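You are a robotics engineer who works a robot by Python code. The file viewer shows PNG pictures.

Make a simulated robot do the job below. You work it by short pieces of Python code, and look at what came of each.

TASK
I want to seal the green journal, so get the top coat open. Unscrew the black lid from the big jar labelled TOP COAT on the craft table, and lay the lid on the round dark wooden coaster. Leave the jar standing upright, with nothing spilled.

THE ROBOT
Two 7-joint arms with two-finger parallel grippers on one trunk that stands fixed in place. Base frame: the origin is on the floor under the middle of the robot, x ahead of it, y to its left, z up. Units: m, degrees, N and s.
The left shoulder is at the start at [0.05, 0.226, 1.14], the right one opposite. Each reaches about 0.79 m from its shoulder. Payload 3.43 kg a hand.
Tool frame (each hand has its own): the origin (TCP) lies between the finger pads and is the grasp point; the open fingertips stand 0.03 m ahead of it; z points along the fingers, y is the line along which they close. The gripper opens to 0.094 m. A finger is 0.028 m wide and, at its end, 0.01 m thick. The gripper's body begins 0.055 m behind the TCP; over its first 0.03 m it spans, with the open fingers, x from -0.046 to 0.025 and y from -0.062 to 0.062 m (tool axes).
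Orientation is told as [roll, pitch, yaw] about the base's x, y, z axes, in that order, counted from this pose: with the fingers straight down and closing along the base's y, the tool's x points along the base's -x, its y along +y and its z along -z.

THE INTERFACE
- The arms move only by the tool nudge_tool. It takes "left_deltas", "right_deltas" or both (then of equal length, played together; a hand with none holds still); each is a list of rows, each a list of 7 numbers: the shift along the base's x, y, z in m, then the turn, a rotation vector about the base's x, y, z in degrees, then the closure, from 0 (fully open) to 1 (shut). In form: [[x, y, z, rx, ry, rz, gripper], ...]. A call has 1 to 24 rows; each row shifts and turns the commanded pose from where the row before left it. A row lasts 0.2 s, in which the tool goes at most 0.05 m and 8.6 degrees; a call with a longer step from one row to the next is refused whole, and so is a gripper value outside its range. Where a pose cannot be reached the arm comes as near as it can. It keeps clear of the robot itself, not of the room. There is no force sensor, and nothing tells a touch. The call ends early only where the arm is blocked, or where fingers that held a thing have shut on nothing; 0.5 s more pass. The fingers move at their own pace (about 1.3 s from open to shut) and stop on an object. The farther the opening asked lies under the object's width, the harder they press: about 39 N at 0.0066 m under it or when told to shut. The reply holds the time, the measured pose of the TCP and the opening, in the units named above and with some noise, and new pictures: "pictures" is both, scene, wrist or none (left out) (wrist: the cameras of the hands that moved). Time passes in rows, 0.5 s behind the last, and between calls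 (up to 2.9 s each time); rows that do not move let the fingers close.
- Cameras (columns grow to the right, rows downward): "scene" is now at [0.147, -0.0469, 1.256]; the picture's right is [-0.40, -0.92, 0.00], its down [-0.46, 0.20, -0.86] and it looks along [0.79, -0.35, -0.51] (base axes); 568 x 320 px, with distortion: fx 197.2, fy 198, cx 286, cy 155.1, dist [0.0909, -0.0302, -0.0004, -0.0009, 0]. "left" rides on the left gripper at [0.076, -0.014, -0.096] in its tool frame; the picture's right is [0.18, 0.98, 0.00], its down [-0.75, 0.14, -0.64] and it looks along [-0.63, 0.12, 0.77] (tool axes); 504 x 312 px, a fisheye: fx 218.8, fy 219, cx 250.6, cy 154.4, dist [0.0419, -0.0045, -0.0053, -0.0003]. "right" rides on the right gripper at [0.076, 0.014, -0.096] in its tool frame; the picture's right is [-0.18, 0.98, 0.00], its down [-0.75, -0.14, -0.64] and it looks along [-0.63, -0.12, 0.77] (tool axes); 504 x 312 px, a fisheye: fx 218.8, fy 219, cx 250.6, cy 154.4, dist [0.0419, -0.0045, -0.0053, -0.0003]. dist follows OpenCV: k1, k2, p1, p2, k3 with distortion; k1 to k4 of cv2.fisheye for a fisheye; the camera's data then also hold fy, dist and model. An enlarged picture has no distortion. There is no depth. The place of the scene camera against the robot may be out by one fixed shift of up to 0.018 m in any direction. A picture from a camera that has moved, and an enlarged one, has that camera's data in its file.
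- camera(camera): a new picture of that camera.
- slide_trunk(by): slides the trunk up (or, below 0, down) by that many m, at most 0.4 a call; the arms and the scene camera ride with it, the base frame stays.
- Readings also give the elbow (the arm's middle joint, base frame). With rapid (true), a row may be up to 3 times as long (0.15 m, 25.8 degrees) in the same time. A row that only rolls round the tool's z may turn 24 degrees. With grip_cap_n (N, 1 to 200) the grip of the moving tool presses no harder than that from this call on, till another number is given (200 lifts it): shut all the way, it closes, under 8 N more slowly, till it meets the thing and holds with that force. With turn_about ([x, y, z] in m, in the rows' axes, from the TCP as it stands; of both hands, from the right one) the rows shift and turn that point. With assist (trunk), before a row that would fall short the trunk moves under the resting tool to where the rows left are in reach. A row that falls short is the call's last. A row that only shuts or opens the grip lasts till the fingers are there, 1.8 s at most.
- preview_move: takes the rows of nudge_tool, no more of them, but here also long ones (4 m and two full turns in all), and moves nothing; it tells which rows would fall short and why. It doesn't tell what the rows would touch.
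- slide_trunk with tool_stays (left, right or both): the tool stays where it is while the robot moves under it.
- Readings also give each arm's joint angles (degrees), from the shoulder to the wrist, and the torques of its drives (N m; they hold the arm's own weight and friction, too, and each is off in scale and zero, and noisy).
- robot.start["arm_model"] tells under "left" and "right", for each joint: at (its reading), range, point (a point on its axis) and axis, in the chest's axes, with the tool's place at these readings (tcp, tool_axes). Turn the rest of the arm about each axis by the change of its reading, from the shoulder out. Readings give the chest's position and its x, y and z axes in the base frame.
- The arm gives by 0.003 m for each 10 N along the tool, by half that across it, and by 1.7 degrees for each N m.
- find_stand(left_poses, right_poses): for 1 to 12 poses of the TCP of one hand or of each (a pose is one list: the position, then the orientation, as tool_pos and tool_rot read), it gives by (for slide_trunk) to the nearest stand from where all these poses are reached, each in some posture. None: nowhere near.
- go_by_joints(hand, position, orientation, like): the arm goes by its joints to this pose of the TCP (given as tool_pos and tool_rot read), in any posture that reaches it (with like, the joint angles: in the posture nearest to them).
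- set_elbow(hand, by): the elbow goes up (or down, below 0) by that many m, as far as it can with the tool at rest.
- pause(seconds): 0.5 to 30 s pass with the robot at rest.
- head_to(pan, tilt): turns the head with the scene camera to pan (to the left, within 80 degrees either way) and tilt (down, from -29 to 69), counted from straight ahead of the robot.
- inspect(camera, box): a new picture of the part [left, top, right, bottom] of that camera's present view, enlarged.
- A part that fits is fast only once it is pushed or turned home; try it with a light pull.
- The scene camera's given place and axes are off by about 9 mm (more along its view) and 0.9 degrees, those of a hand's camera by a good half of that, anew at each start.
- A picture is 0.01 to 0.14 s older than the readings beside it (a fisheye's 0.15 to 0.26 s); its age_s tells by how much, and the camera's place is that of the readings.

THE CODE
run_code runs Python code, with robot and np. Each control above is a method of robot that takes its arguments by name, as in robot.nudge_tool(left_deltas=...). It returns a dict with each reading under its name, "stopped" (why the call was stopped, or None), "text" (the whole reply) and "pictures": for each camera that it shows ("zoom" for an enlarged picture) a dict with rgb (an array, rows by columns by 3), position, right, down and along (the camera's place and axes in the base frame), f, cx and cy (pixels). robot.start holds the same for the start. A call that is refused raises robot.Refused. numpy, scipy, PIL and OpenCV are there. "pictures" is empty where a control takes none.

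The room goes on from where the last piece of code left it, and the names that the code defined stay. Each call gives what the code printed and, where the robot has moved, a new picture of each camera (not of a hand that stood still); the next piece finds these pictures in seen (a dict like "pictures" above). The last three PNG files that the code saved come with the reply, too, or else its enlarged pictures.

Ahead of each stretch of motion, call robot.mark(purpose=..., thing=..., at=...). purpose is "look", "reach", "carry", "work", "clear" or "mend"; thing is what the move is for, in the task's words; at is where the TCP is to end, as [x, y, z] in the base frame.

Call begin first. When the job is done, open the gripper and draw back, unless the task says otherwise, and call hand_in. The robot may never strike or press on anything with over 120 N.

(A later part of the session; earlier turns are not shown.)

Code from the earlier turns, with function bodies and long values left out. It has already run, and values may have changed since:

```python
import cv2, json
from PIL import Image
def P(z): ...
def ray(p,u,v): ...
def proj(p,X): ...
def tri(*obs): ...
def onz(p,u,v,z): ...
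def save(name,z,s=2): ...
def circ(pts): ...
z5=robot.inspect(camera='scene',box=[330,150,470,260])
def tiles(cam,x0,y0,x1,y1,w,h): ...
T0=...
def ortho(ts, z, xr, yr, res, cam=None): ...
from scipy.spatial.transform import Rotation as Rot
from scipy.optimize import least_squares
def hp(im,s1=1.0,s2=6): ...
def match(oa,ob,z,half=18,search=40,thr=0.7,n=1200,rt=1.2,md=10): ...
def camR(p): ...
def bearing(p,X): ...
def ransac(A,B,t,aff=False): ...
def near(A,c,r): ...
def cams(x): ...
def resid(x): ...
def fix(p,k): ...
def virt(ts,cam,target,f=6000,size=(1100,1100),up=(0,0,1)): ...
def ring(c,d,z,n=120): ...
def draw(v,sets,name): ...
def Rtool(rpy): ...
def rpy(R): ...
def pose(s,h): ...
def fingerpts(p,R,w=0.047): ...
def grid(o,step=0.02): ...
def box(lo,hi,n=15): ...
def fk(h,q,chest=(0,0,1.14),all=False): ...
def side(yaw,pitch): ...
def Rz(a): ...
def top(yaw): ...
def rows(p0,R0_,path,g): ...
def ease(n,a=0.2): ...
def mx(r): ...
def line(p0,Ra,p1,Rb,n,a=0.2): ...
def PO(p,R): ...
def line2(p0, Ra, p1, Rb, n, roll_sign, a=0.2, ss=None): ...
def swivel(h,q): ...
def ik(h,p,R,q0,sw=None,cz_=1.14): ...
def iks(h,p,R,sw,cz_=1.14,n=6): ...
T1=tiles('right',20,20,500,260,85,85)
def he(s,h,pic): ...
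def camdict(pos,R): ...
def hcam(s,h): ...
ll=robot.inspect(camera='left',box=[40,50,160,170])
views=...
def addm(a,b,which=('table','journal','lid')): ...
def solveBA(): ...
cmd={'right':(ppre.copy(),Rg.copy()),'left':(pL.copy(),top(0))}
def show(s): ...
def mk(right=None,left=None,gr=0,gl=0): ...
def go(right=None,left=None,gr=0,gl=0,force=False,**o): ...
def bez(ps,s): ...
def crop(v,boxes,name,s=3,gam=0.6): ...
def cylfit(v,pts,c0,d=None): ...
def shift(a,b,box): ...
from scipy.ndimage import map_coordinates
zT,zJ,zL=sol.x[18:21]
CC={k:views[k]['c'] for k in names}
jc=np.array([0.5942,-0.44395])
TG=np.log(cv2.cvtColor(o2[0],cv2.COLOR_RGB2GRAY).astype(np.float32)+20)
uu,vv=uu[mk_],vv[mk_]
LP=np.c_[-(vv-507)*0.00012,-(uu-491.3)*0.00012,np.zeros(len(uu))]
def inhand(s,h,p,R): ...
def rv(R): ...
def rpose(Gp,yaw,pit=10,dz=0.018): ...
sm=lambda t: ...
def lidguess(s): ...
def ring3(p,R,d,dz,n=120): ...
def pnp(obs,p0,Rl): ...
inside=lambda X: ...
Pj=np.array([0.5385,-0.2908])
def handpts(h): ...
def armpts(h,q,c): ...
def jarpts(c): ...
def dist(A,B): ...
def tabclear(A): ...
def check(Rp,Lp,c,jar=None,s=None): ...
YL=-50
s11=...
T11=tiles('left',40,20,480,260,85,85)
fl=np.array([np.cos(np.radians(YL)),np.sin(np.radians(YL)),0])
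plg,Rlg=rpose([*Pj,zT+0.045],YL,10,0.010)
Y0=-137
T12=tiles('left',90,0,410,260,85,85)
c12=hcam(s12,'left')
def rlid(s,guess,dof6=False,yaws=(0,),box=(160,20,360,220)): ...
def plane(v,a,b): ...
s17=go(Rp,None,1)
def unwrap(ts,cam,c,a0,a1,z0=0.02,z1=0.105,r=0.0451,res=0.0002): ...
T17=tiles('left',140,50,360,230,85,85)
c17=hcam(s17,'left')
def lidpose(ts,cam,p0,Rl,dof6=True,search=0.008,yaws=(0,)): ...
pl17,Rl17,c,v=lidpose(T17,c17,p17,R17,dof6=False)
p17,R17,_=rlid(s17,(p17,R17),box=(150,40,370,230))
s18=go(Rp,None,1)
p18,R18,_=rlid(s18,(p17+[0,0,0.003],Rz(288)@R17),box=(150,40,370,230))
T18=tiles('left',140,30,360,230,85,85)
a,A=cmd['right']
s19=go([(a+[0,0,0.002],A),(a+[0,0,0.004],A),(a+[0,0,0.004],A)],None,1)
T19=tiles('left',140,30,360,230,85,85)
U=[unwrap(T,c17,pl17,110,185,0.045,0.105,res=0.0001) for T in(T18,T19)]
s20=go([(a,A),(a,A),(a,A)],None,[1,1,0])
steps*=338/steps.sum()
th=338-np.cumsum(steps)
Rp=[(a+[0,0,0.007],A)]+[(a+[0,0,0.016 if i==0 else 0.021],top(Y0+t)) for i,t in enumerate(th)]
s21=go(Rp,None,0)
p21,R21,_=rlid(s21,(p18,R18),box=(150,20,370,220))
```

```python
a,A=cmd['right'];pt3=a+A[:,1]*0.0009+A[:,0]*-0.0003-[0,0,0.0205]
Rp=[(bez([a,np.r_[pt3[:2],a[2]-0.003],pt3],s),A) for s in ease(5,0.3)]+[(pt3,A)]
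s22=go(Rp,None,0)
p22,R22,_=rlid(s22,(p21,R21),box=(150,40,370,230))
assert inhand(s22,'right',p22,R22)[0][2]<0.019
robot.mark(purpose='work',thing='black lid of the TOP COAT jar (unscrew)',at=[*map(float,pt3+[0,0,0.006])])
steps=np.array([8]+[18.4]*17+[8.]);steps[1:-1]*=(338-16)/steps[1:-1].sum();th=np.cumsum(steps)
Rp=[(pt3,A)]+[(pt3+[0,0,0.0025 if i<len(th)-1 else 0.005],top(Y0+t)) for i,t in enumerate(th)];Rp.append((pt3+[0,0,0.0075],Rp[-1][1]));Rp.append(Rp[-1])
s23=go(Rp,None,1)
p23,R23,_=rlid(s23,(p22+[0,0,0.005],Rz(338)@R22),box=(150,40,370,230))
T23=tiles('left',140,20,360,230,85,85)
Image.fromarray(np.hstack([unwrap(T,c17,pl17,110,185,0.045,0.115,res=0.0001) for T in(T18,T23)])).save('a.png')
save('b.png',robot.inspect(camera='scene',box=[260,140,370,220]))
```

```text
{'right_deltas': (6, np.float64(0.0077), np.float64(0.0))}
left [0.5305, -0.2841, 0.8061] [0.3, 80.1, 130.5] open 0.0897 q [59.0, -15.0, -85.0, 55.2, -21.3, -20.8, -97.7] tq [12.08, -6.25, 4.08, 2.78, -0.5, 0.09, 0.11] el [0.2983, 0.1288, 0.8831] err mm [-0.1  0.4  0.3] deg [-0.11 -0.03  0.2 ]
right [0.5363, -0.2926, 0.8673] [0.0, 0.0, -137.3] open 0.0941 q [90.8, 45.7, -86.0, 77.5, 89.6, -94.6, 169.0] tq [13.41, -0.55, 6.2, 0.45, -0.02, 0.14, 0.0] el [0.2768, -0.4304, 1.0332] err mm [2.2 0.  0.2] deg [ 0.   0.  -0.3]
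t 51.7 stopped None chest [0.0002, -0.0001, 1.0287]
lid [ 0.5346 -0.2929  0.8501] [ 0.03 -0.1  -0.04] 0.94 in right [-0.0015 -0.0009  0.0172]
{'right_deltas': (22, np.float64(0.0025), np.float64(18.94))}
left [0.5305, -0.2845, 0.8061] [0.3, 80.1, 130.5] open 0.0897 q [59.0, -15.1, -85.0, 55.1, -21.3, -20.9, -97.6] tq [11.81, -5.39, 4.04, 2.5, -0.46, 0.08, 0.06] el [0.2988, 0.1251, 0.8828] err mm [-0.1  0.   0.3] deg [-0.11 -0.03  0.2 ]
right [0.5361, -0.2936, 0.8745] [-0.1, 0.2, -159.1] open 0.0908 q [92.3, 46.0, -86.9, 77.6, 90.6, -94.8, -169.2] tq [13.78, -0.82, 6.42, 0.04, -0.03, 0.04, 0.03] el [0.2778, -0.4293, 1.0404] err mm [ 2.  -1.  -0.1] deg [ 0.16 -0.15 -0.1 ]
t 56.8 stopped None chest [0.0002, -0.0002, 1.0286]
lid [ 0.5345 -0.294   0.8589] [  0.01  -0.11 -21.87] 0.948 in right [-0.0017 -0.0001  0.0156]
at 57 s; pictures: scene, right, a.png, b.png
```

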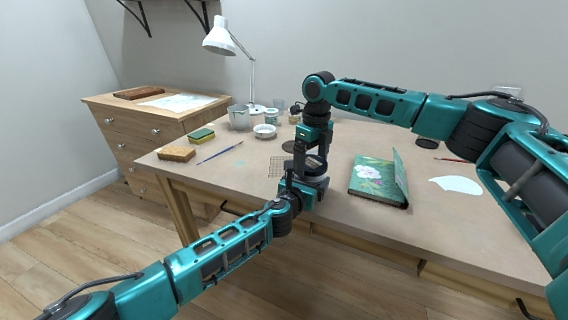

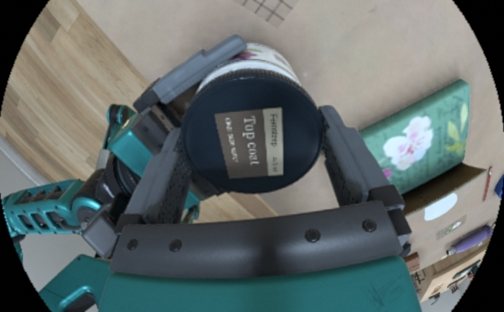

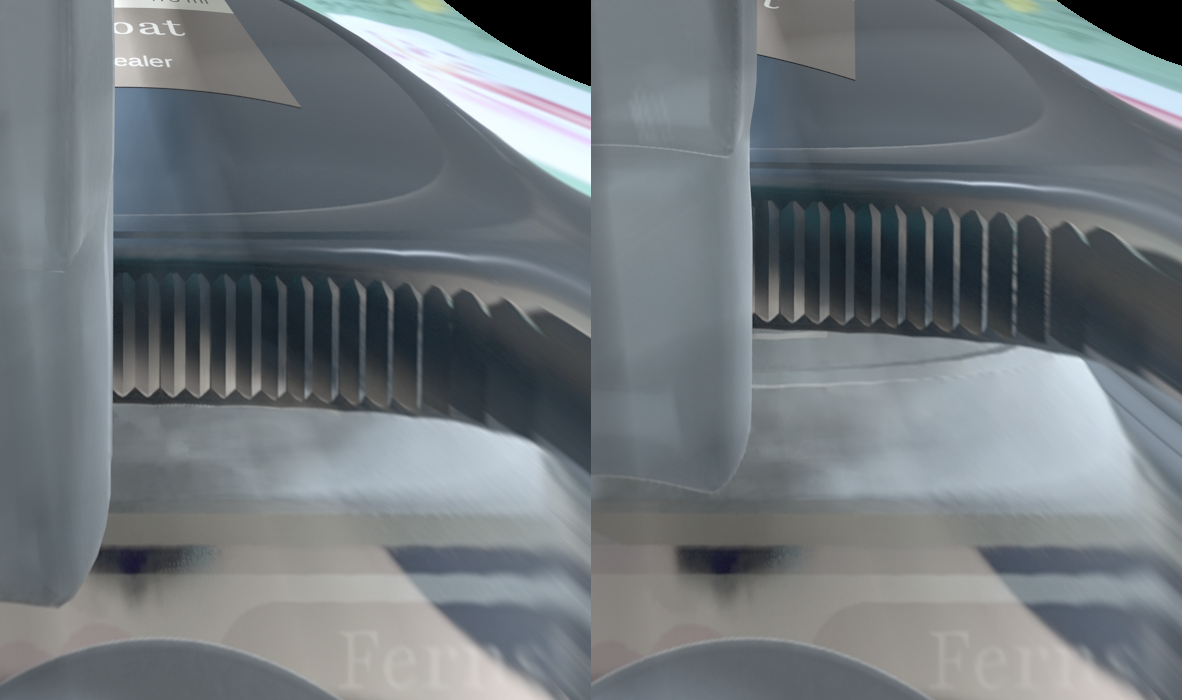

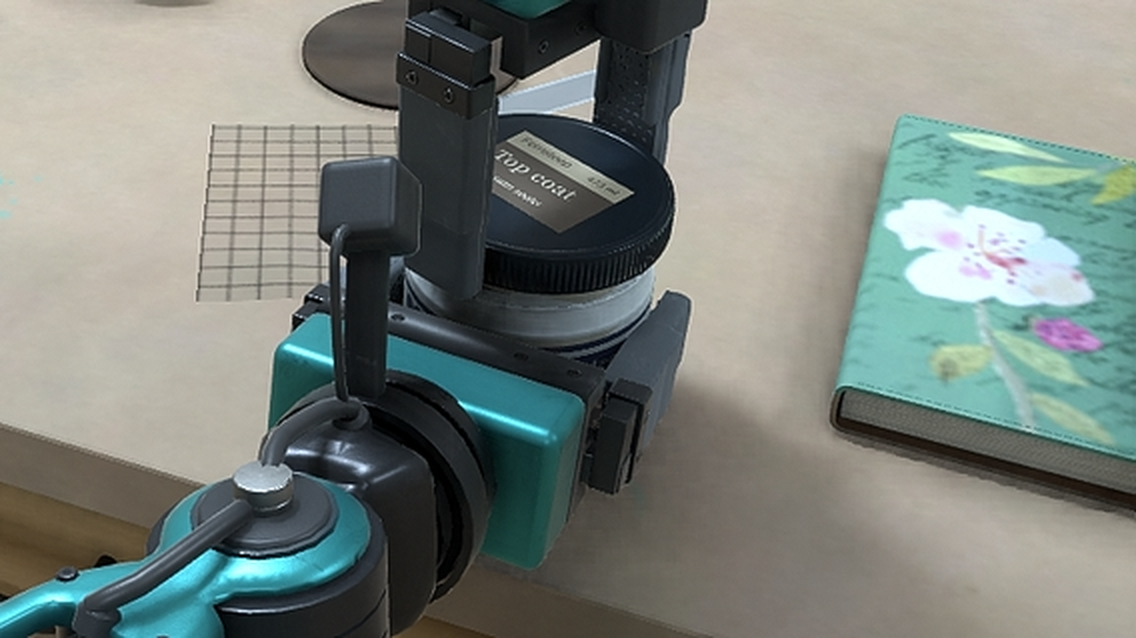

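```python
cZ=s23['chest position'][2];qr=np.array(s23['right_joint angles']);ql=np.array(s23['left_joint angles'])
a,A=cmd['right'];YG=Y0+338-180;print(YG,np.abs(side(YG,90)-A).max())
def lidgrip(ltop,yaw,pit,ahead=0.006,below=-0.001):
    # lower tip corner 'ahead' past the lid's centre and 'below' under its lower rim
    R=side(yaw,pit);f=np.array([np.cos(np.radians(yaw)),np.sin(np.radians(yaw)),0])
    return np.array(ltop)+f*ahead-[0,0,0.015+below]-R@[-0.014,0,0.03],R
lt=a-[0,0,0.0156+0.006]
for pit in(25,30):
    pe,Re=lidgrip(lt,YG,pit);q,e=ik('right',pe,Re,qr,80,cZ)
    print(pit,pe,q.round(0),e,'lid mid in tool',Re.T@(lt-[0,0,0.0075]-pe),'R-L',dist(armpts('right',q,cZ),armpts('left',ql,cZ)),tabclear(armpts('right',q,cZ)))
    for c_ in(0.975,0.99):
        pc,Rc=lidgrip([0.7925,-0.3750,zT+0.005+0.015],-11,pit);q2,e=ik('right',pc,Rc,np.array([70,28,-60,35,25,-30,-140.]),75,c_);pts=fk('right',q2,(0,0,c_),True)[2]
        print('  coaster',c_,pc,q2.round(0),round(e,3),np.linalg.norm(pts[5]-pts[1]).round(4),'jar',dist(armpts('right',q2,c_),jarpts(Pj)),'R-L',dist(armpts('right',q2,c_),armpts('left',ql,cZ)),'tab',tabclear(armpts('right',q2,c_)),pts[3],pts[5])
Image.fromarray(np.hstack([grid(ortho(t,zT+0.005,(0.70,0.88),(-0.46,-0.29),0.0003,c)) for t,c in((T1,views['r1']['c']),(T11,hcam(s11,'left')),(T0['scene'],CC['scene']))])).save('a.png')
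```

```text
21 1.6653345369377348e-16
25 [ 0.5199 -0.2981  0.8644] [  24.   73.  -32.  117.   47.  -30. -151.] 6.794788736813042e-14 lid mid in tool [-0.0106  0.      0.0218] R-L 0.005 0.079
  coaster 0.975 [ 0.7775 -0.3721  0.7904] [  73.   29.  -71.   37.   34.  -26. -137.] 0.0 0.5794 jar 0.002 R-L 0.027 tab 0.005 [ 0.316  -0.3549  0.9025] [ 0.6085 -0.3391  0.8707]
  coaster 0.99 [ 0.7775 -0.3721  0.7904] [  72.   28.  -71.   35.   33.  -24. -136.] 0.0 0.5823 jar 0.002 R-L 0.029 tab 0.005 [ 0.3168 -0.3495  0.9114] [ 0.6085 -0.3391  0.8707]
30 [ 0.522  -0.2973  0.8662] [  33.   73.  -38.  116.   53.  -36. -154.] 4.7885834617594915e-14 lid mid in tool [-0.0114  0.      0.0216] R-L 0.005 0.079
  coaster 0.975 [ 0.7798 -0.3725  0.7922] [  76.   26.  -72.   31.   46.  -29. -148.] 0.0 0.5865 jar 0.009 R-L 0.041 tab 0.005 [ 0.3249 -0.3419  0.9147] [ 0.6183 -0.341   0.8872]
  coaster 0.99 [ 0.7798 -0.3725  0.7922] [  75.   25.  -72.   29.   46.  -27. -149.] 0.0 0.5889 jar 0.01 R-L 0.044 tab 0.005 [ 0.3259 -0.336   0.9237] [ 0.6183 -0.341   0.8872]
at 57 s; pictures: a.png
```

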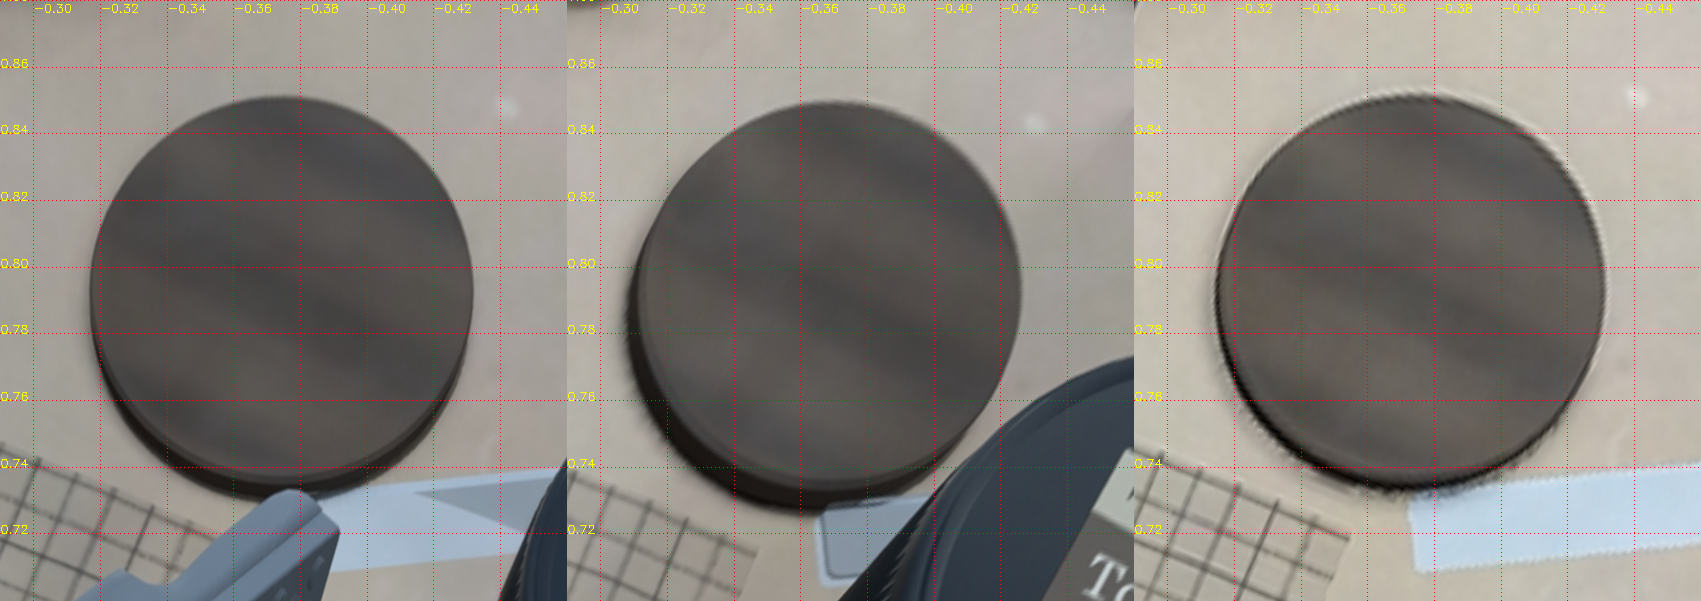

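```python
a,A=cmd['right'];b=a-[0,0,0.006]
robot.mark(purpose='clear',thing='black lid (rest it loose on the jar)',at=[*map(float,b+[0,0,0.025])])
s24=go([(a-[0,0,0.0035],A),(b,A),(b,A)],None,1)
p24,R24,_=rlid(s24,(p23-[0,0,0.006],R23),box=(150,40,370,230))
s25=go([(b,A)],None,0)
p25,R25,_=rlid(s25,(p24,R24),dof6=True,box=(150,40,370,230))
T25=tiles('left',140,20,360,230,85,85)
Image.fromarray(np.hstack([unwrap(T,c17,pl17,110,185,0.045,0.115,res=0.0001) for T in(T18,T25)])).save('a.png')
save('b.png',robot.inspect(camera='scene',box=[260,140,370,220]))
```

```text
{'right_deltas': (3, np.float64(0.0035), np.float64(0.0))}
left [0.5304, -0.2845, 0.8061] [0.1, 80.1, 130.1] open 0.0897 q [59.1, -15.1, -85.1, 55.1, -21.1, -20.8, -97.7] tq [12.35, -5.84, 3.8, 1.97, -0.28, -0.12, 0.09] el [0.2988, 0.1251, 0.8828] err mm [-0.2  0.   0.3] deg [-0.09 -0.05  0.  ]
right [0.5359, -0.2917, 0.8671] [-0.2, 0.2, -159.1] open 0.0908 q [91.5, 45.9, -87.0, 77.7, 90.3, -94.0, -169.0] tq [13.86, 0.22, 6.58, -0.67, -0.41, -0.06, -0.02] el [0.2756, -0.4307, 1.0388] err mm [ 1.8  0.9 -1.5] deg [ 0.26 -0.12 -0.1 ]
t 57.5 stopped None chest [0.0002, -0.0001, 1.0287]
lid [ 0.5343 -0.2921  0.8514] [  0.01  -0.11 -21.84] 0.949 in right [-0.0017 -0.0001  0.0157]
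{'right_deltas': (1, np.float64(0.0), np.float64(0.0))}
left [0.5305, -0.2844, 0.806] [0.8, 80.0, 130.7] open 0.0896 q [59.0, -15.1, -85.0, 55.1, -21.3, -20.8, -97.6] tq [12.33, -5.96, 4.2, 2.4, -0.51, -0.06, 0.05] el [0.2988, 0.1251, 0.8828] err mm [-0.1  0.1  0.2] deg [-0.09  0.11 -0.09]
right [0.536, -0.2919, 0.8674] [-0.2, 0.2, -159.1] open 0.0941 q [91.4, 45.8, -87.0, 77.3, 90.3, -94.0, -169.3] tq [14.0, -0.17, 6.17, 0.37, -0.14, 0.19, 0.04] el [0.2746, -0.4305, 1.0351] err mm [ 1.9  0.7 -1.2] deg [ 0.26 -0.12 -0.1 ]
t 58.1 stopped None chest [0.0001, -0.0002, 1.0287]
lid [ 0.5339 -0.2917  0.852 ] [  0.46  -0.15 -21.96] 0.954 in right [-0.002  -0.0009  0.0154]
at 58 s; pictures: scene, right, a.png, b.png
```

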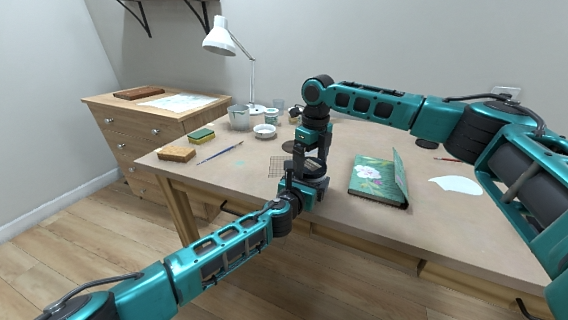

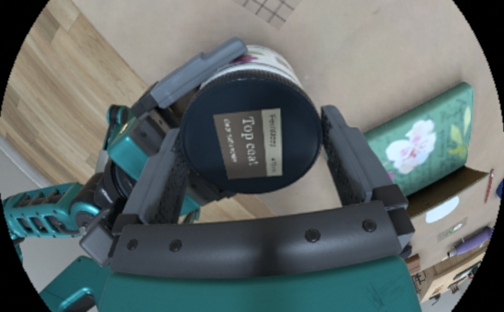

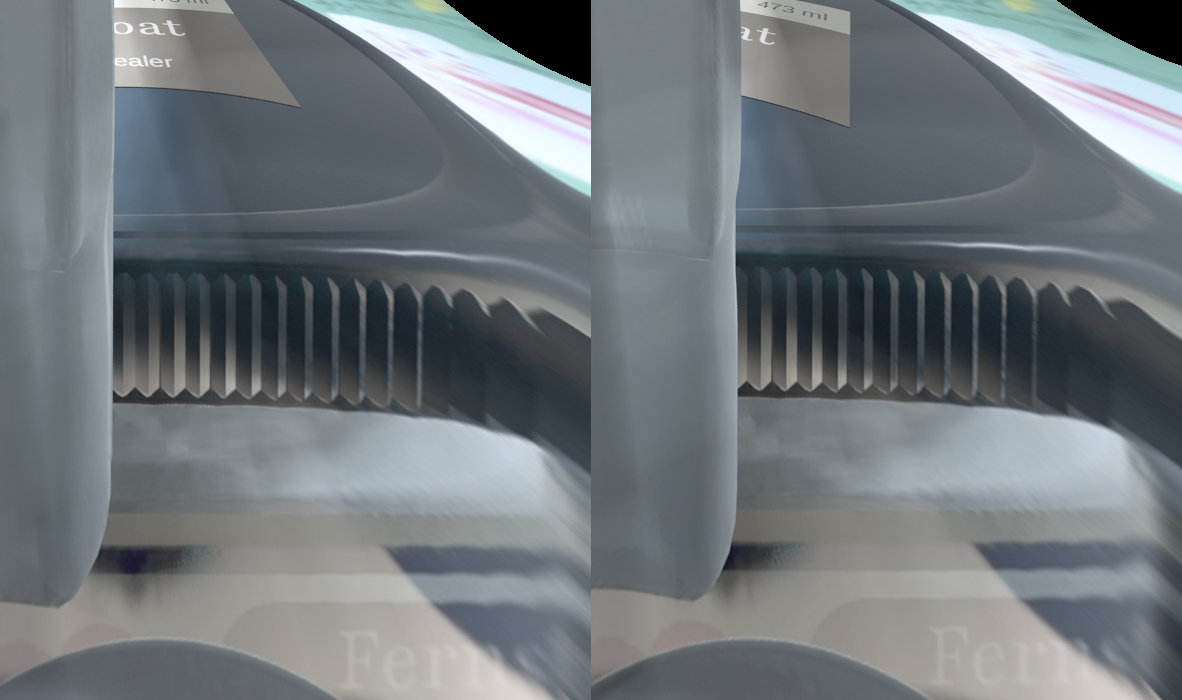

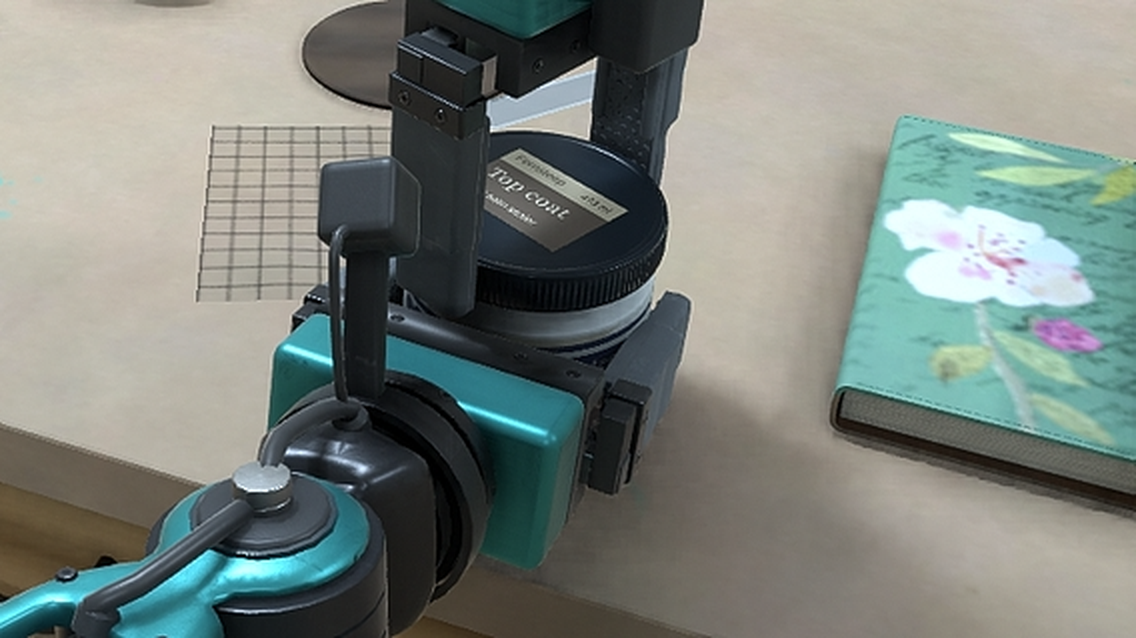

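```python
Pj=np.array([0.5355,-0.2915]);zLid=0.852
flap=[tri((fix(P(z5),'scene'),247,68),(fix(P(ll),'left'),15/2,527/2))];print(flap)
jd=np.array([0.685,-0.729,0]);jn=np.array([-0.729,-0.685,0]);j0=np.array([0.476,-0.3945,zT])
JP=np.array([j0+jd*t+jn*w+[0,0,0.022] for t in np.linspace(0,0.21,22) for w in np.linspace(0,0.15,16)]+[j0+jd*t+jn*(0.155-0.035*k)+[0,0,0.02+0.055*k] for t in np.linspace(0,0.21,22) for k in np.linspace(0,1,8)])
def check(Rp,Lp,s,jar=None,sw=None):
    c=s['chest position'][2];qr=np.array(s['right_joint angles']);ql=np.array(s['left_joint angles'])
    for i in range(len(Rp or Lp)):
        er=el=0
        if Rp: qr,er=ik('right',*Rp[i],qr,sw,c)
        if Lp: ql,el=ik('left',*Lp[i],ql,None,c)
        X=armpts('right',qr,c);Y=armpts('left',ql,c);Jp=jarpts(Pj if jar is None else jar)+[0,0,0.005]
        print(i,qr.round(0),'e %.2f %.2f'%(er,el),'R-jar',dist(X,Jp),'L-jar',dist(Y,Jp),'R-L',dist(X,Y),'tabR',tabclear(X),'tabL',tabclear(Y),'journal',dist(X,JP),'elbow',fk('right',qr,(0,0,c),True)[2][3].round(3))
    print(ql.round(0));return qr,ql
YB=-16;pb,Rb=rpose([*Pj,zT+0.045],YB,10,0.009);fb=np.array([np.cos(np.radians(YB)),np.sin(np.radians(YB)),0]);pbn=pb-fb*0.036
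a,A=cmd['right'];a1=a+[0,0,0.021]+A[:,1]*-0.0006
Rp=[(a+[0,0,0.004]+A[:,1]*-0.0006,A),(a+[0,0,0.012]+A[:,1]*-0.0006,A),(a1,A)]
for s in ease(18,0.3):
    Rp.append((bez([a1,a1+[0,0,0.025]-fb*0.04,pbn-fb*0.05+[0,0,0.07],pbn-fb*0.05,pbn],s),side(YG+(YB-YG)*sm(s/0.95),90-80*min(1,s/0.97))))
Rp+=[Rp[-1]]*2
l0,L0=cmd['left'];lE=np.array([0.45,0.02,0.88])
Lp=[(l0,L0)]*3+[(l0-fl*0.008,L0),(l0-fl*0.028,L0)]
for s in 1-(1-np.arange(1,12)/11)**1.5: Lp.append((bez([l0-fl*0.028,l0-fl*0.14+[0,0,0.01],lE],s),side(YL+25*sm(s),10)))
Lp+=[Lp[-1]]*(len(Rp)-len(Lp));gl=[1]+[0]*(len(Lp)-1)
check(Rp,Lp,s25)
kw=mk(Rp,Lp,0,gl);print({k:mx(v) for k,v in kw.items()},robot.preview_move(**kw)['text'])
```

```text
[(array([ 0.5484, -0.6277,  0.8306]), [0.0002, 0.0002])]
0 [  92.   46.  -87.   78.   90.  -95. -169.] e 0.00 0.00 R-jar 0.001 L-jar 0.002 R-L 0.003 tabR 0.084 tabL 0.011 journal 0.097 elbow [ 0.275 -0.431  1.038]
1 [  93.   46.  -87.   78.   91.  -96. -169.] e 0.00 0.00 R-jar 0.002 L-jar 0.002 R-L 0.011 tabR 0.092 tabL 0.011 journal 0.102 elbow [ 0.275 -0.43   1.041]
2 [  94.   46.  -86.   78.   91.  -97. -169.] e 0.00 0.00 R-jar 0.007 L-jar 0.002 R-L 0.013 tabR 0.101 tabL 0.011 journal 0.109 elbow [ 0.276 -0.429  1.045]
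3 [  94.   46.  -86.   79.   91.  -96. -169.] e 0.00 0.00 R-jar 0.008 L-jar 0.002 R-L 0.02 tabR 0.101 tabL 0.011 journal 0.109 elbow [ 0.274 -0.432  1.045]
4 [  94.   48.  -86.   81.   91.  -95. -167.] e 0.00 0.00 R-jar 0.009 L-jar 0.002 R-L 0.029 tabR 0.103 tabL 0.027 journal 0.109 elbow [ 0.268 -0.438  1.044]
5 [  93.   51.  -85.   86.   90.  -93. -165.] e 0.00 0.00 R-jar 0.011 L-jar 0.01 R-L 0.047 tabR 0.104 tabL 0.03 journal 0.109 elbow [ 0.258 -0.448  1.043]
6 [  93.   54.  -84.   92.   89.  -89. -162.] e 0.00 0.00 R-jar 0.012 L-jar 0.025 R-L 0.049 tabR 0.105 tabL 0.036 journal 0.108 elbow [ 0.243 -0.46   1.041]
7 [  92.   59.  -83.  100.   86.  -84. -156.] e 0.00 0.00 R-jar 0.011 L-jar 0.045 R-L 0.038 tabR 0.104 tabL 0.061 journal 0.104 elbow [ 0.225 -0.475  1.037]
8 [  90.   63.  -83.  108.   81.  -78. -149.] e 0.00 0.00 R-jar 0.007 L-jar 0.066 R-L 0.029 tabR 0.1 tabL 9 journal 0.099 elbow [ 0.204 -0.488  1.032]
9 [  88.   67.  -83.  116.   74.  -73. -140.] e 0.00 0.00 R-jar 0.004 L-jar 0.088 R-L 0.035 tabR 0.093 tabL 9 journal 0.092 elbow [ 0.185 -0.499  1.026]
10 [  85.   70.  -84.  123.   63.  -69. -129.] e 0.00 0.00 R-jar 0.001 L-jar 0.112 R-L 0.054 tabR 0.083 tabL 9 journal 0.086 elbow [ 0.17  -0.505  1.02 ]
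11 [  81.   72.  -85.  129.   50.  -67. -117.] e 0.00 0.00 R-jar 0.001 L-jar 0.137 R-L 0.079 tabR 0.073 tabL 9 journal 0.079 elbow [ 0.162 -0.508  1.013]
12 [  77.   72.  -87.  132.   35.  -68. -105.] e 0.00 0.00 R-jar 0.008 L-jar 0.161 R-L 0.105 tabR 0.062 tabL 9 journal 0.073 elbow [ 0.161 -0.508  1.004]
13 [ 72.  70. -88. 134.  20. -72. -95.] e 0.00 0.00 R-jar 0.012 L-jar 0.184 R-L 0.125 tabR 0.051 tabL 9 journal 0.068 elbow [ 0.166 -0.505  0.991]
14 [ 67.  68. -91. 134.   6. -76. -87.] e 0.00 0.00 R-jar 0.014 L-jar 0.202 R-L 0.143 tabR 0.041 tabL 9 journal 0.063 elbow [ 0.174 -0.499  0.976]
15 [ 63.  65. -93. 131.  -6. -80. -81.] e 0.00 0.00 R-jar 0.013 L-jar 0.212 R-L 0.153 tabR 0.033 tabL 9 journal 0.058 elbow [ 0.182 -0.491  0.961]
16 [ 61.  62. -94. 128. -14. -82. -77.] e 0.00 0.00 R-jar 0.011 L-jar 0.212 R-L 0.154 tabR 0.029 tabL 9 journal 0.055 elbow [ 0.188 -0.485  0.95 ]
17 [ 59.  61. -95. 125. -20. -83. -75.] e 0.00 0.00 R-jar 0.007 L-jar 0.212 R-L 0.156 tabR 0.027 tabL 9 journal 0.054 elbow [ 0.191 -0.481  0.943]
18 [ 59.  60. -96. 123. -24. -83. -73.] e 0.00 0.00 R-jar 0.005 L-jar 0.212 R-L 0.158 tabR 0.011 tabL 9 journal 0.054 elbow [ 0.193 -0.479  0.939]
19 [ 59.  60. -96. 122. -24. -82. -73.] e 0.00 0.00 R-jar 0.004 L-jar 0.212 R-L 0.159 tabR 0.011 tabL 9 journal 0.054 elbow [ 0.194 -0.478  0.939]
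20 [ 59.  60. -96. 122. -24. -82. -73.] e 0.00 0.00 R-jar 0.003 L-jar 0.212 R-L 0.159 tabR 0.011 tabL 9 journal 0.054 elbow [ 0.195 -0.478  0.939]
21 [ 59.  60. -96. 122. -24. -82. -73.] e 0.00 0.00 R-jar 0.003 L-jar 0.212 R-L 0.159 tabR 0.011 tabL 9 journal 0.054 elbow [ 0.195 -0.478  0.939]
22 [ 59.  60. -96. 122. -24. -82. -73.] e 0.00 0.00 R-jar 0.003 L-jar 0.212 R-L 0.159 tabR 0.011 tabL 9 journal 0.054 elbow [ 0.195 -0.478  0.939]
[  47.   35.  -73.  130.  -15.  -65. -110.]
{'right_deltas': (23, np.float64(0.0134), np.float64(7.99)), 'left_deltas': (23, np.float64(0.0323), np.float64(4.13))} every row is in reach
at 58 s; pictures: scene
```

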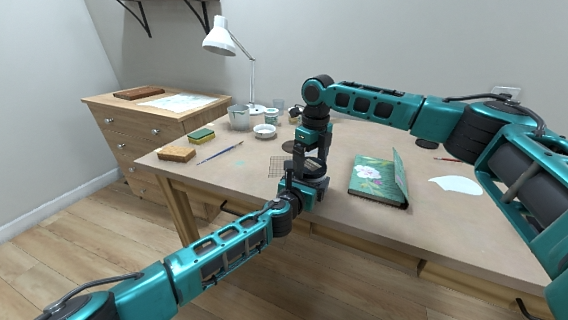

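```python
Rp=[(a+[0,0,0.004]+A[:,1]*-0.0006,A),(a+[0,0,0.012]+A[:,1]*-0.0006,A),(a1,A)]
rE=np.linalg.norm(pbn[:2]-Pj)
for s in ease(18,0.3):
    r_,z_=bez([(0,a1[2]),(0.045,a1[2]+0.025),(0.10,pbn[2]+0.075),(0.095,pbn[2]),(rE,pbn[2])],s);yw=YG+(YB-YG)*sm(s/0.95)
    c_=a1[:2]+(Pj-a1[:2])*s
    Rp.append((np.r_[c_-r_*np.array([np.cos(np.radians(yw)),np.sin(np.radians(yw))]),z_],side(yw,90-80*min(1,s/0.97))))
Rp+=[Rp[-1]]*2
lE=np.array([0.45,-0.02,0.87])
Lp=[(l0,L0)]*3+[(l0-fl*0.010,L0),(l0-fl*0.030,L0)]
for s in 1-(1-np.arange(1,11)/10)**1.5: Lp.append((bez([l0-fl*0.03,l0-fl*0.14+[0,0,0.01],lE],s),side(YL+22*sm(s),10)))
Lp+=[Lp[-1]]*(len(Rp)-len(Lp))
import io,contextlib
buf=io.StringIO()
with contextlib.redirect_stdout(buf): check(Rp,Lp,s25)
import re
rj=[float(x) for x in re.findall(r'R-jar (\S+)',buf.getvalue())];rl=[float(x) for x in re.findall(r'R-L (\S+)',buf.getvalue())];print(rj,rl)
assert min(rj[3:17])>0.007 and min(rl[4:])>0.02
robot.mark(purpose='reach',thing='big jar labelled TOP COAT (to put it back in its place)',at=[*map(float,pb)])
s26=go(Rp,Lp,0,0)
p26,R26,T26=rlid(s26,(p25,R25),dof6=True,box=(110,10,390,240))
v26=virt(T26,hcam(s26,'right'),p26-[0,0,0.03],f=1000,size=(1400,1000))
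draw(v26,[(ring3(p26,R26,0.092,-0.003),(255,0,0)),(ring(p26,0.090,zT+0.045),(0,255,0)),(fingerpts(*pose(s26,'right')),(255,255,0))],'a.png')
```

```text
[0.001, 0.002, 0.007, 0.008, 0.01, 0.012, 0.015, 0.017, 0.018, 0.018, 0.018, 0.019, 0.021, 0.021, 0.02, 0.015, 0.011, 0.007, 0.005, 0.004, 0.003, 0.003, 0.003] [0.003, 0.011, 0.013, 0.021, 0.032, 0.05, 0.046, 0.038, 0.041, 0.054, 0.074, 0.092, 0.108, 0.117, 0.119, 0.115, 0.113, 0.115, 0.117, 0.118, 0.119, 0.119, 0.119]
{'right_deltas': (23, np.float64(0.0145), np.float64(7.99)), 'left_deltas': (23, np.float64(0.0326), np.float64(3.96))}
left [0.45, -0.0197, 0.8708] [0.7, 80.0, 152.6] open 0.0941 q [53.9, 30.1, -82.4, 125.4, -16.9, -65.2, -103.9] tq [10.09, -0.75, 4.86, 2.45, -0.84, 0.15, 0.13] el [0.2736, 0.3617, 0.8706] err mm [0.  0.3 0.8] deg [-0.11  0.06 -0.09]
right [0.4943, -0.2776, 0.8062] [0.0, 79.9, 164.0] open 0.0941 q [60.0, 59.4, -96.7, 121.8, -23.5, -81.7, -72.7] tq [9.14, 3.31, 5.53, 2.85, -0.88, -0.21, -0.05] el [0.1955, -0.4768, 0.9455] err mm [1.9 1.5 0.6] deg [ 0.03  0.1  -0.  ]
t 62.8 stopped None chest [0.0008, -0.0, 1.0308]
lid [ 0.5385 -0.2912  0.8518] [ -0.    -0.11 -21.73] 0.81 in right [0.053  0.0009 0.0375]
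at 63 s; pictures: scene, right, left, a.png
```

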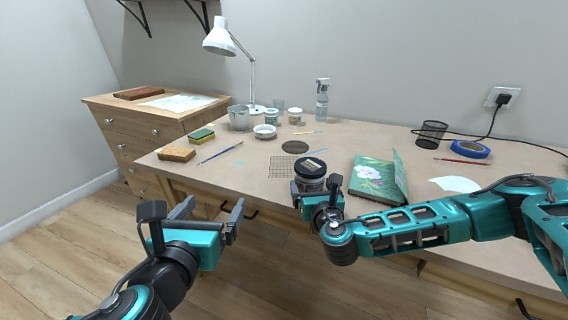

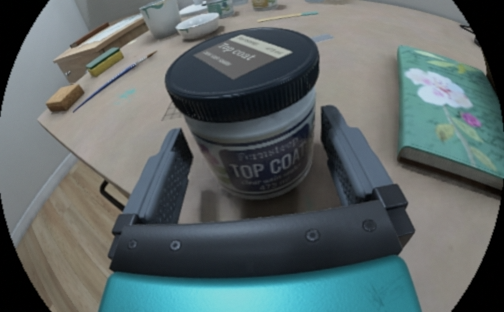

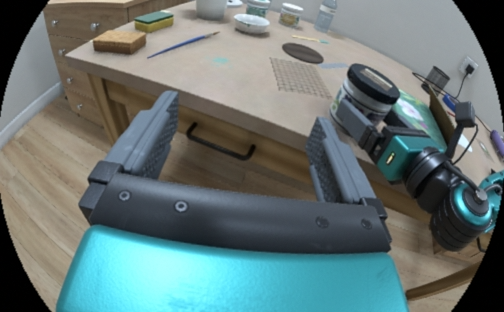

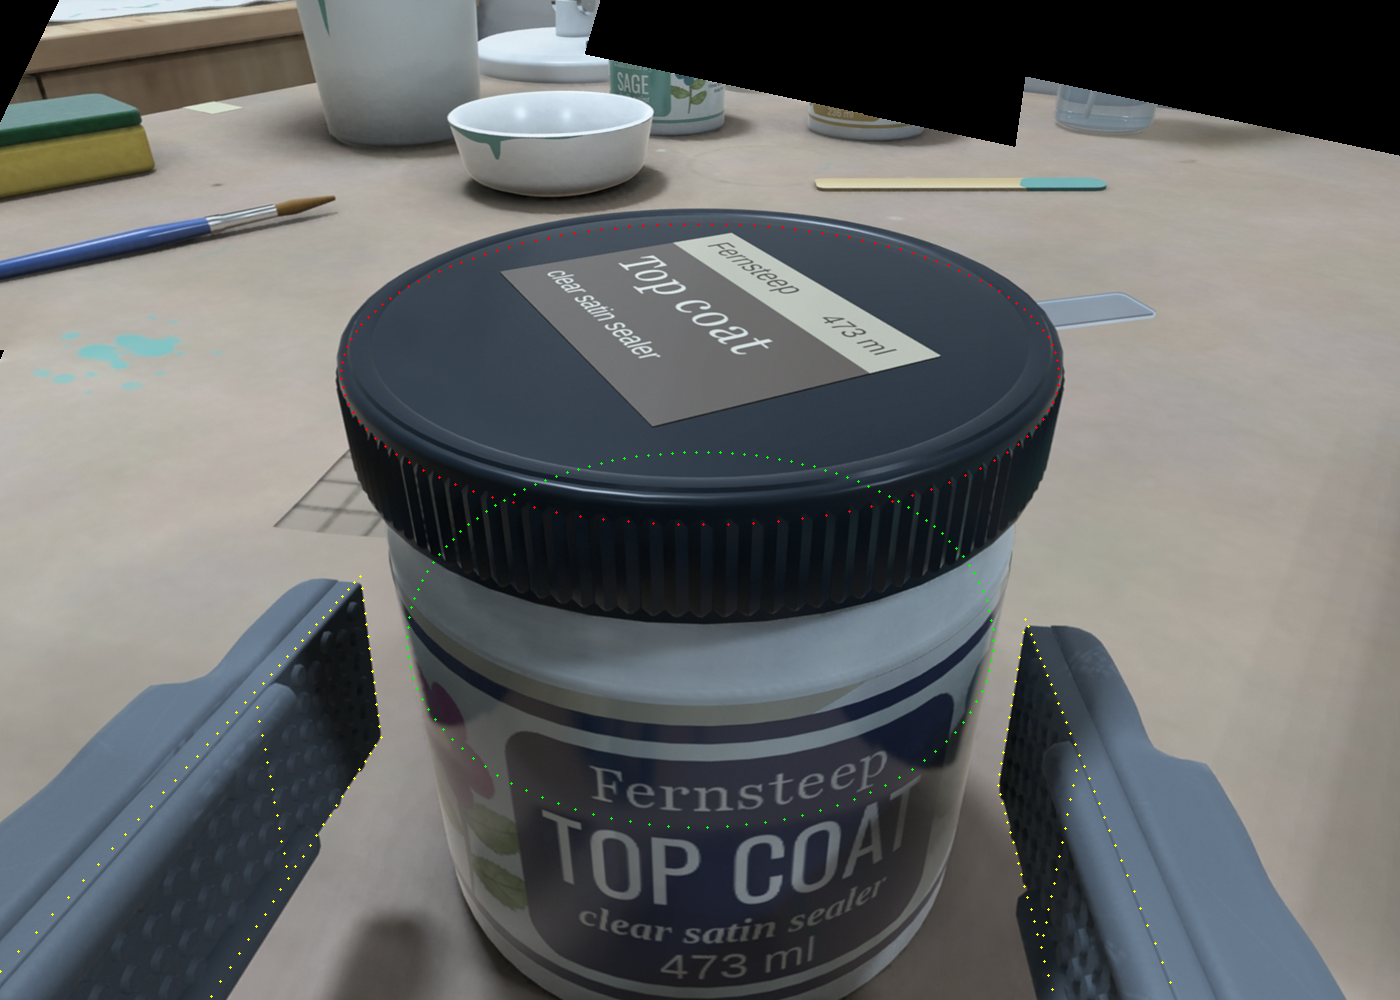

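```python
a,A=cmd['right'];pb2=a+fb*0.038+A[:,1]*0.0006
Rp=[(bez([a,a+A[:,1]*0.0008+fb*0.012,pb2],s),A) for s in ease(7,0.3)]+[(pb2,A)]*2
s27=go(Rp,None,[0]*8+[1])
p27,R27,T27=rlid(s27,(p26,R26),dof6=True,box=(110,10,390,240))
JH=inhand(s27,'right',p27,R27)
v27=virt(T27,hcam(s27,'right'),p27-[0,0,0.02],f=800,size=(1200,900))
draw(v27,[(ring3(p27,R27,0.092,-0.003),(255,0,0))],'a.png')
```

```text
{'right_deltas': (9, np.float64(0.0089), np.float64(0.0))}
left [0.45, -0.0197, 0.8708] [0.7, 80.0, 152.6] open 0.0941 q [53.9, 30.1, -82.4, 125.4, -16.9, -65.2, -103.9] tq [9.73, -0.44, 4.5, 2.5, -0.91, 0.16, 0.16] el [0.2736, 0.3617, 0.8706] err mm [0.  0.3 0.8] deg [-0.11  0.06 -0.09]
right [0.5308, -0.2893, 0.8064] [0.0, 79.9, 164.0] open 0.0907 q [61.5, 57.9, -94.9, 114.6, -21.2, -75.5, -72.6] tq [9.68, 2.55, 6.01, 2.42, -0.95, -0.25, -0.02] el [0.2076, -0.472, 0.944] err mm [2.1 0.9 0.8] deg [ 0.03  0.1  -0.  ]
t 65.4 stopped None chest [0.0008, -0.0, 1.0308]
lid [ 0.5385 -0.2912  0.8534] [  0.06  -0.18 -21.71] 0.885 in right [ 0.0477 -0.0003 -0.0005]
at 65 s; pictures: scene, right, a.png
```

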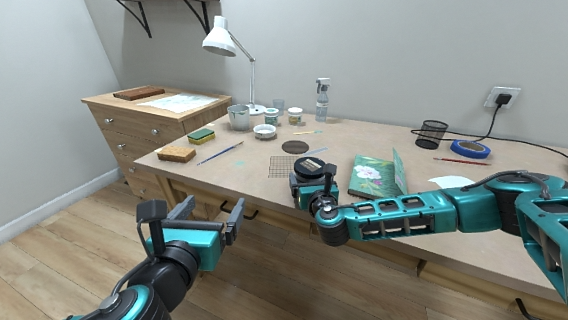

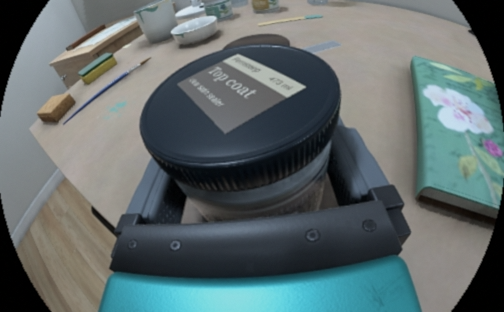

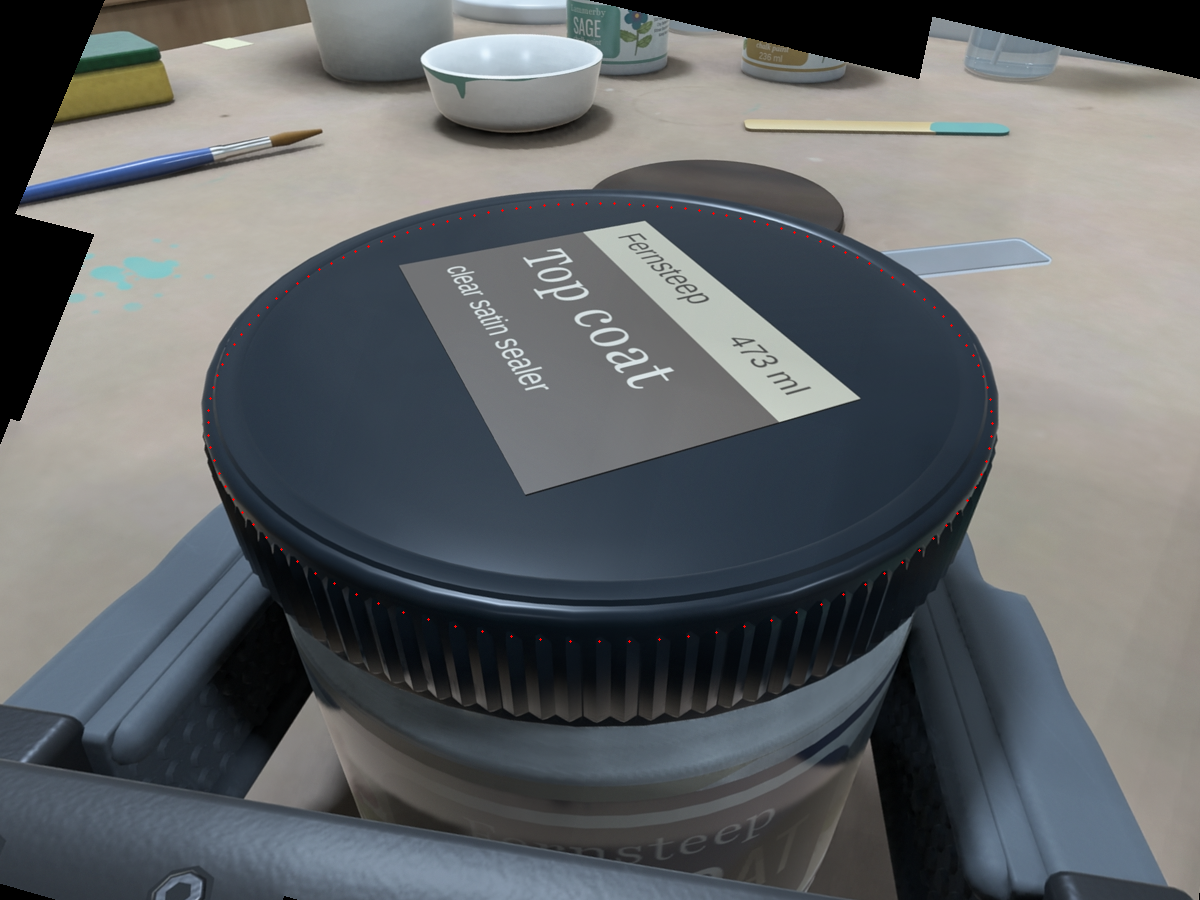

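```python
a,A=cmd['right'];dzj=0.008
Dj=jc+0.008*np.array([0.729,0.685]);YD=-42
pd_,Rd=rpose([*Dj,a[2]-dzj*np.sin(np.radians(10))],YD,10,dzj)
robot.mark(purpose='carry',thing='big jar labelled TOP COAT (back to its place)',at=[*map(float,pd_)])
s28=go([(a+[0,0,0.004],A),(a+[0,0,0.012],A),(a+[0,0,0.012],A)],None,1)
p28,R28,_=rlid(s28,lidguess(s28),dof6=True,box=(140,30,360,200));print(JH[0])
a1,A=cmd['right'];Ga=a1+A[:,2]*dzj;Gb=pd_+Rd[:,2]*dzj+[0,0,0.008]
Rp=[rpose(bez([Ga,Ga+[0.03,-0.04,0.008],Gb+[0,0.05,0.012],Gb],s),YB+(YD-YB)*sm(s/0.85),10,dzj) for s in ease(12,0.4)]
check(Rp,None,s28,jar=(2,2))
print(robot.preview_move(**mk(Rp,None,1))['text'])
```

```text
{'right_deltas': (3, np.float64(0.008), np.float64(0.0))}
left [0.4502, -0.0198, 0.8708] [0.7, 80.0, 152.6] open 0.0941 q [53.9, 30.1, -82.4, 125.4, -16.9, -65.2, -103.9] tq [9.72, -0.5, 4.75, 2.49, -0.83, 0.15, 0.12] el [0.2736, 0.3617, 0.8706] err mm [0.2 0.2 0.8] deg [-0.11  0.06 -0.09]
right [0.5301, -0.2895, 0.8163] [0.1, 79.7, 164.1] open 0.0907 q [62.5, 58.6, -94.2, 116.1, -19.6, -75.7, -74.1] tq [11.25, 2.77, 7.47, 2.67, -1.53, -0.41, -0.01] el [0.204, -0.4761, 0.9493] err mm [ 1.4  0.7 -1.3] deg [0.07 0.29 0.  ]
t 66.2 stopped None chest [0.001, -0.0001, 1.0308]
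lid [ 0.5379 -0.2914  0.8632] [  0.04   0.08 -21.74] 0.882 in right [ 0.0476 -0.0003 -0.0005]
[ 0.0477 -0.0003 -0.0005]
0 [ 63.  59. -94. 116. -20. -75. -74.] e 0.00 0.00 R-jar 2.608 L-jar 2.305 R-L 0.131 tabR 0.023 tabL 9 journal 0.057 elbow [ 0.203 -0.476  0.95 ]
1 [ 63.  59. -94. 115. -19. -75. -74.] e 0.00 0.00 R-jar 2.611 L-jar 2.305 R-L 0.135 tabR 0.024 tabL 9 journal 0.055 elbow [ 0.203 -0.477  0.951]
2 [ 63.  59. -94. 114. -18. -74. -74.] e 0.00 0.00 R-jar 2.615 L-jar 2.305 R-L 0.138 tabR 0.026 tabL 9 journal 0.051 elbow [ 0.203 -0.477  0.952]
3 [ 64.  59. -93. 111. -17. -75. -74.] e 0.00 0.00 R-jar 2.623 L-jar 2.305 R-L 0.138 tabR 0.027 tabL 9 journal 0.047 elbow [ 0.207 -0.475  0.953]
4 [ 64.  57. -92. 107. -14. -78. -74.] e 0.00 0.00 R-jar 2.634 L-jar 2.305 R-L 0.131 tabR 0.028 tabL 9 journal 0.045 elbow [ 0.214 -0.469  0.951]
5 [ 65.  55. -90. 102. -12. -81. -74.] e 0.00 0.00 R-jar 2.647 L-jar 2.305 R-L 0.12 tabR 0.028 tabL 9 journal 0.043 elbow [ 0.224 -0.462  0.948]
6 [ 65.  53. -89.  97. -10. -83. -74.] e 0.00 0.00 R-jar 2.654 L-jar 2.305 R-L 0.118 tabR 0.027 tabL 9 journal 0.038 elbow [ 0.231 -0.455  0.946]
7 [ 65.  52. -89.  93.  -9. -82. -74.] e 0.00 0.00 R-jar 2.66 L-jar 2.305 R-L 0.128 tabR 0.025 tabL 9 journal 0.028 elbow [ 0.234 -0.453  0.946]
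8 [ 65.  53. -89.  91.  -9. -80. -73.] e 0.00 0.00 R-jar 2.668 L-jar 2.305 R-L 0.142 tabR 0.023 tabL 9 journal 0.021 elbow [ 0.231 -0.456  0.947]
9 [ 65.  54. -89.  90.  -9. -78. -73.] e 0.00 0.00 R-jar 2.677 L-jar 2.305 R-L 0.154 tabR 0.021 tabL 9 journal 0.016 elbow [ 0.228 -0.459  0.948]
10 [ 65.  54. -89.  90.  -9. -77. -72.] e 0.00 0.00 R-jar 2.682 L-jar 2.305 R-L 0.16 tabR 0.019 tabL 9 journal 0.013 elbow [ 0.226 -0.46   0.948]
11 [ 65.  54. -89.  90.  -9. -77. -72.] e 0.00 0.00 R-jar 2.684 L-jar 2.305 R-L 0.163 tabR 0.019 tabL 9 journal 0.013 elbow [ 0.225 -0.461  0.949]
[  54.   30.  -82.  125.  -17.  -65. -104.]
every row is in reach
at 66 s; pictures: scene, right, 710_zoom.png, 711_zoom.png, 712_zoom.png
```

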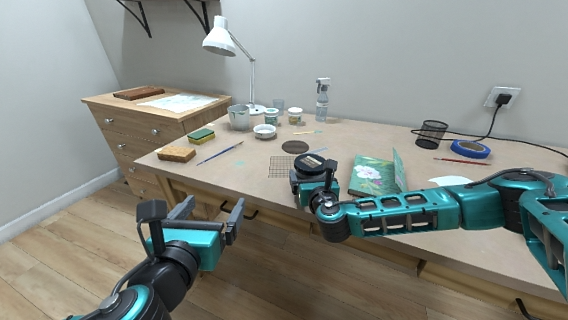

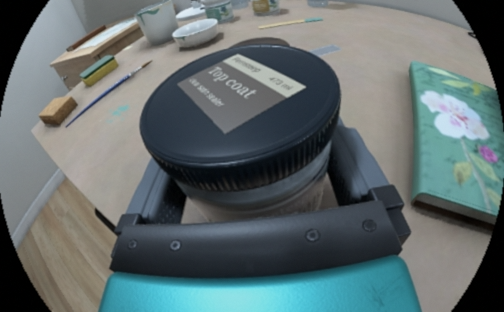

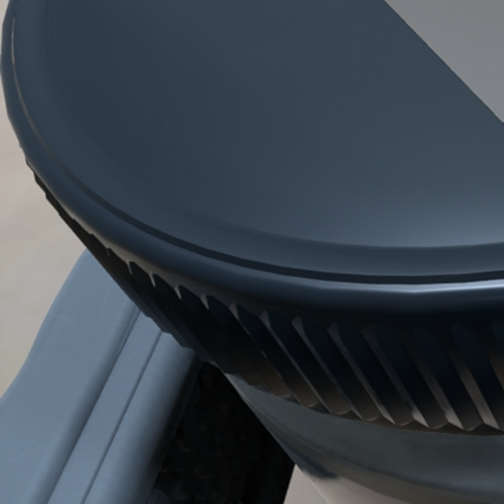

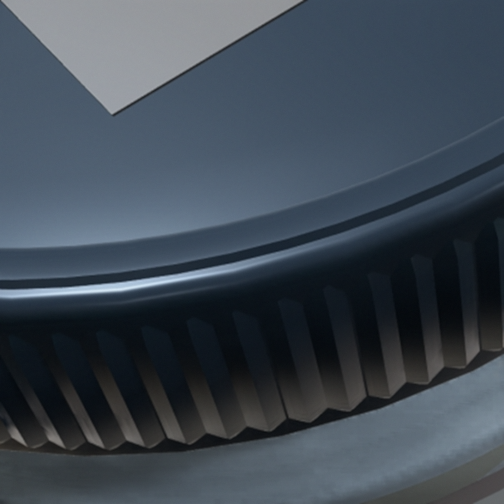

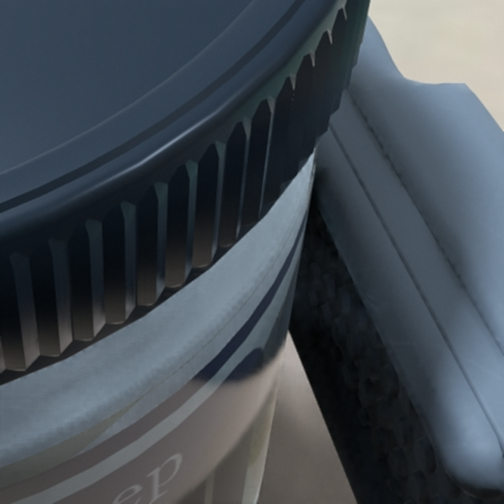

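```python
Rp2=Rp+[(pd_+[0,0,0.003],Rd),(pd_-[0,0,0.0005],Rd),(pd_-[0,0,0.0005],Rd)]
s29=go(Rp2,None,1)
p29,R29,_=rlid(s29,lidguess(s29),dof6=True,box=(140,30,360,200));print(JH[0])
save('a.png',robot.inspect(camera='scene',box=[280,130,440,240]))
save('b.png',robot.inspect(camera='left',box=[320,30,480,150]))
```

```text
{'right_deltas': (15, np.float64(0.0229), np.float64(6.31))}
left [0.4501, -0.0197, 0.8708] [0.7, 80.0, 152.6] open 0.0941 q [53.9, 30.1, -82.4, 125.4, -16.9, -65.2, -103.9] tq [9.6, -0.16, 4.66, 2.55, -0.9, 0.13, 0.13] el [0.2736, 0.3617, 0.8706] err mm [0.1 0.3 0.8] deg [-0.11  0.06 -0.09]
right [0.5949, -0.4331, 0.8063] [-0.1, 79.9, 137.9] open 0.0906 q [63.9, 53.6, -88.9, 88.3, -9.4, -76.6, -71.6] tq [12.71, 2.68, 6.89, 1.17, -1.16, -0.27, -0.05] el [0.2276, -0.4619, 0.9456] err mm [0.7 0.1 1.2] deg [ 0.08  0.06 -0.  ]
t 69.3 stopped None chest [0.0009, -0.0001, 1.0308]
lid [ 0.601  -0.4381  0.8533] [  0.02  -0.14 -47.74] 0.887 in right [ 0.0476 -0.0003 -0.0005]
[ 0.0477 -0.0003 -0.0005]
at 69 s; pictures: scene, right, a.png, b.png
```

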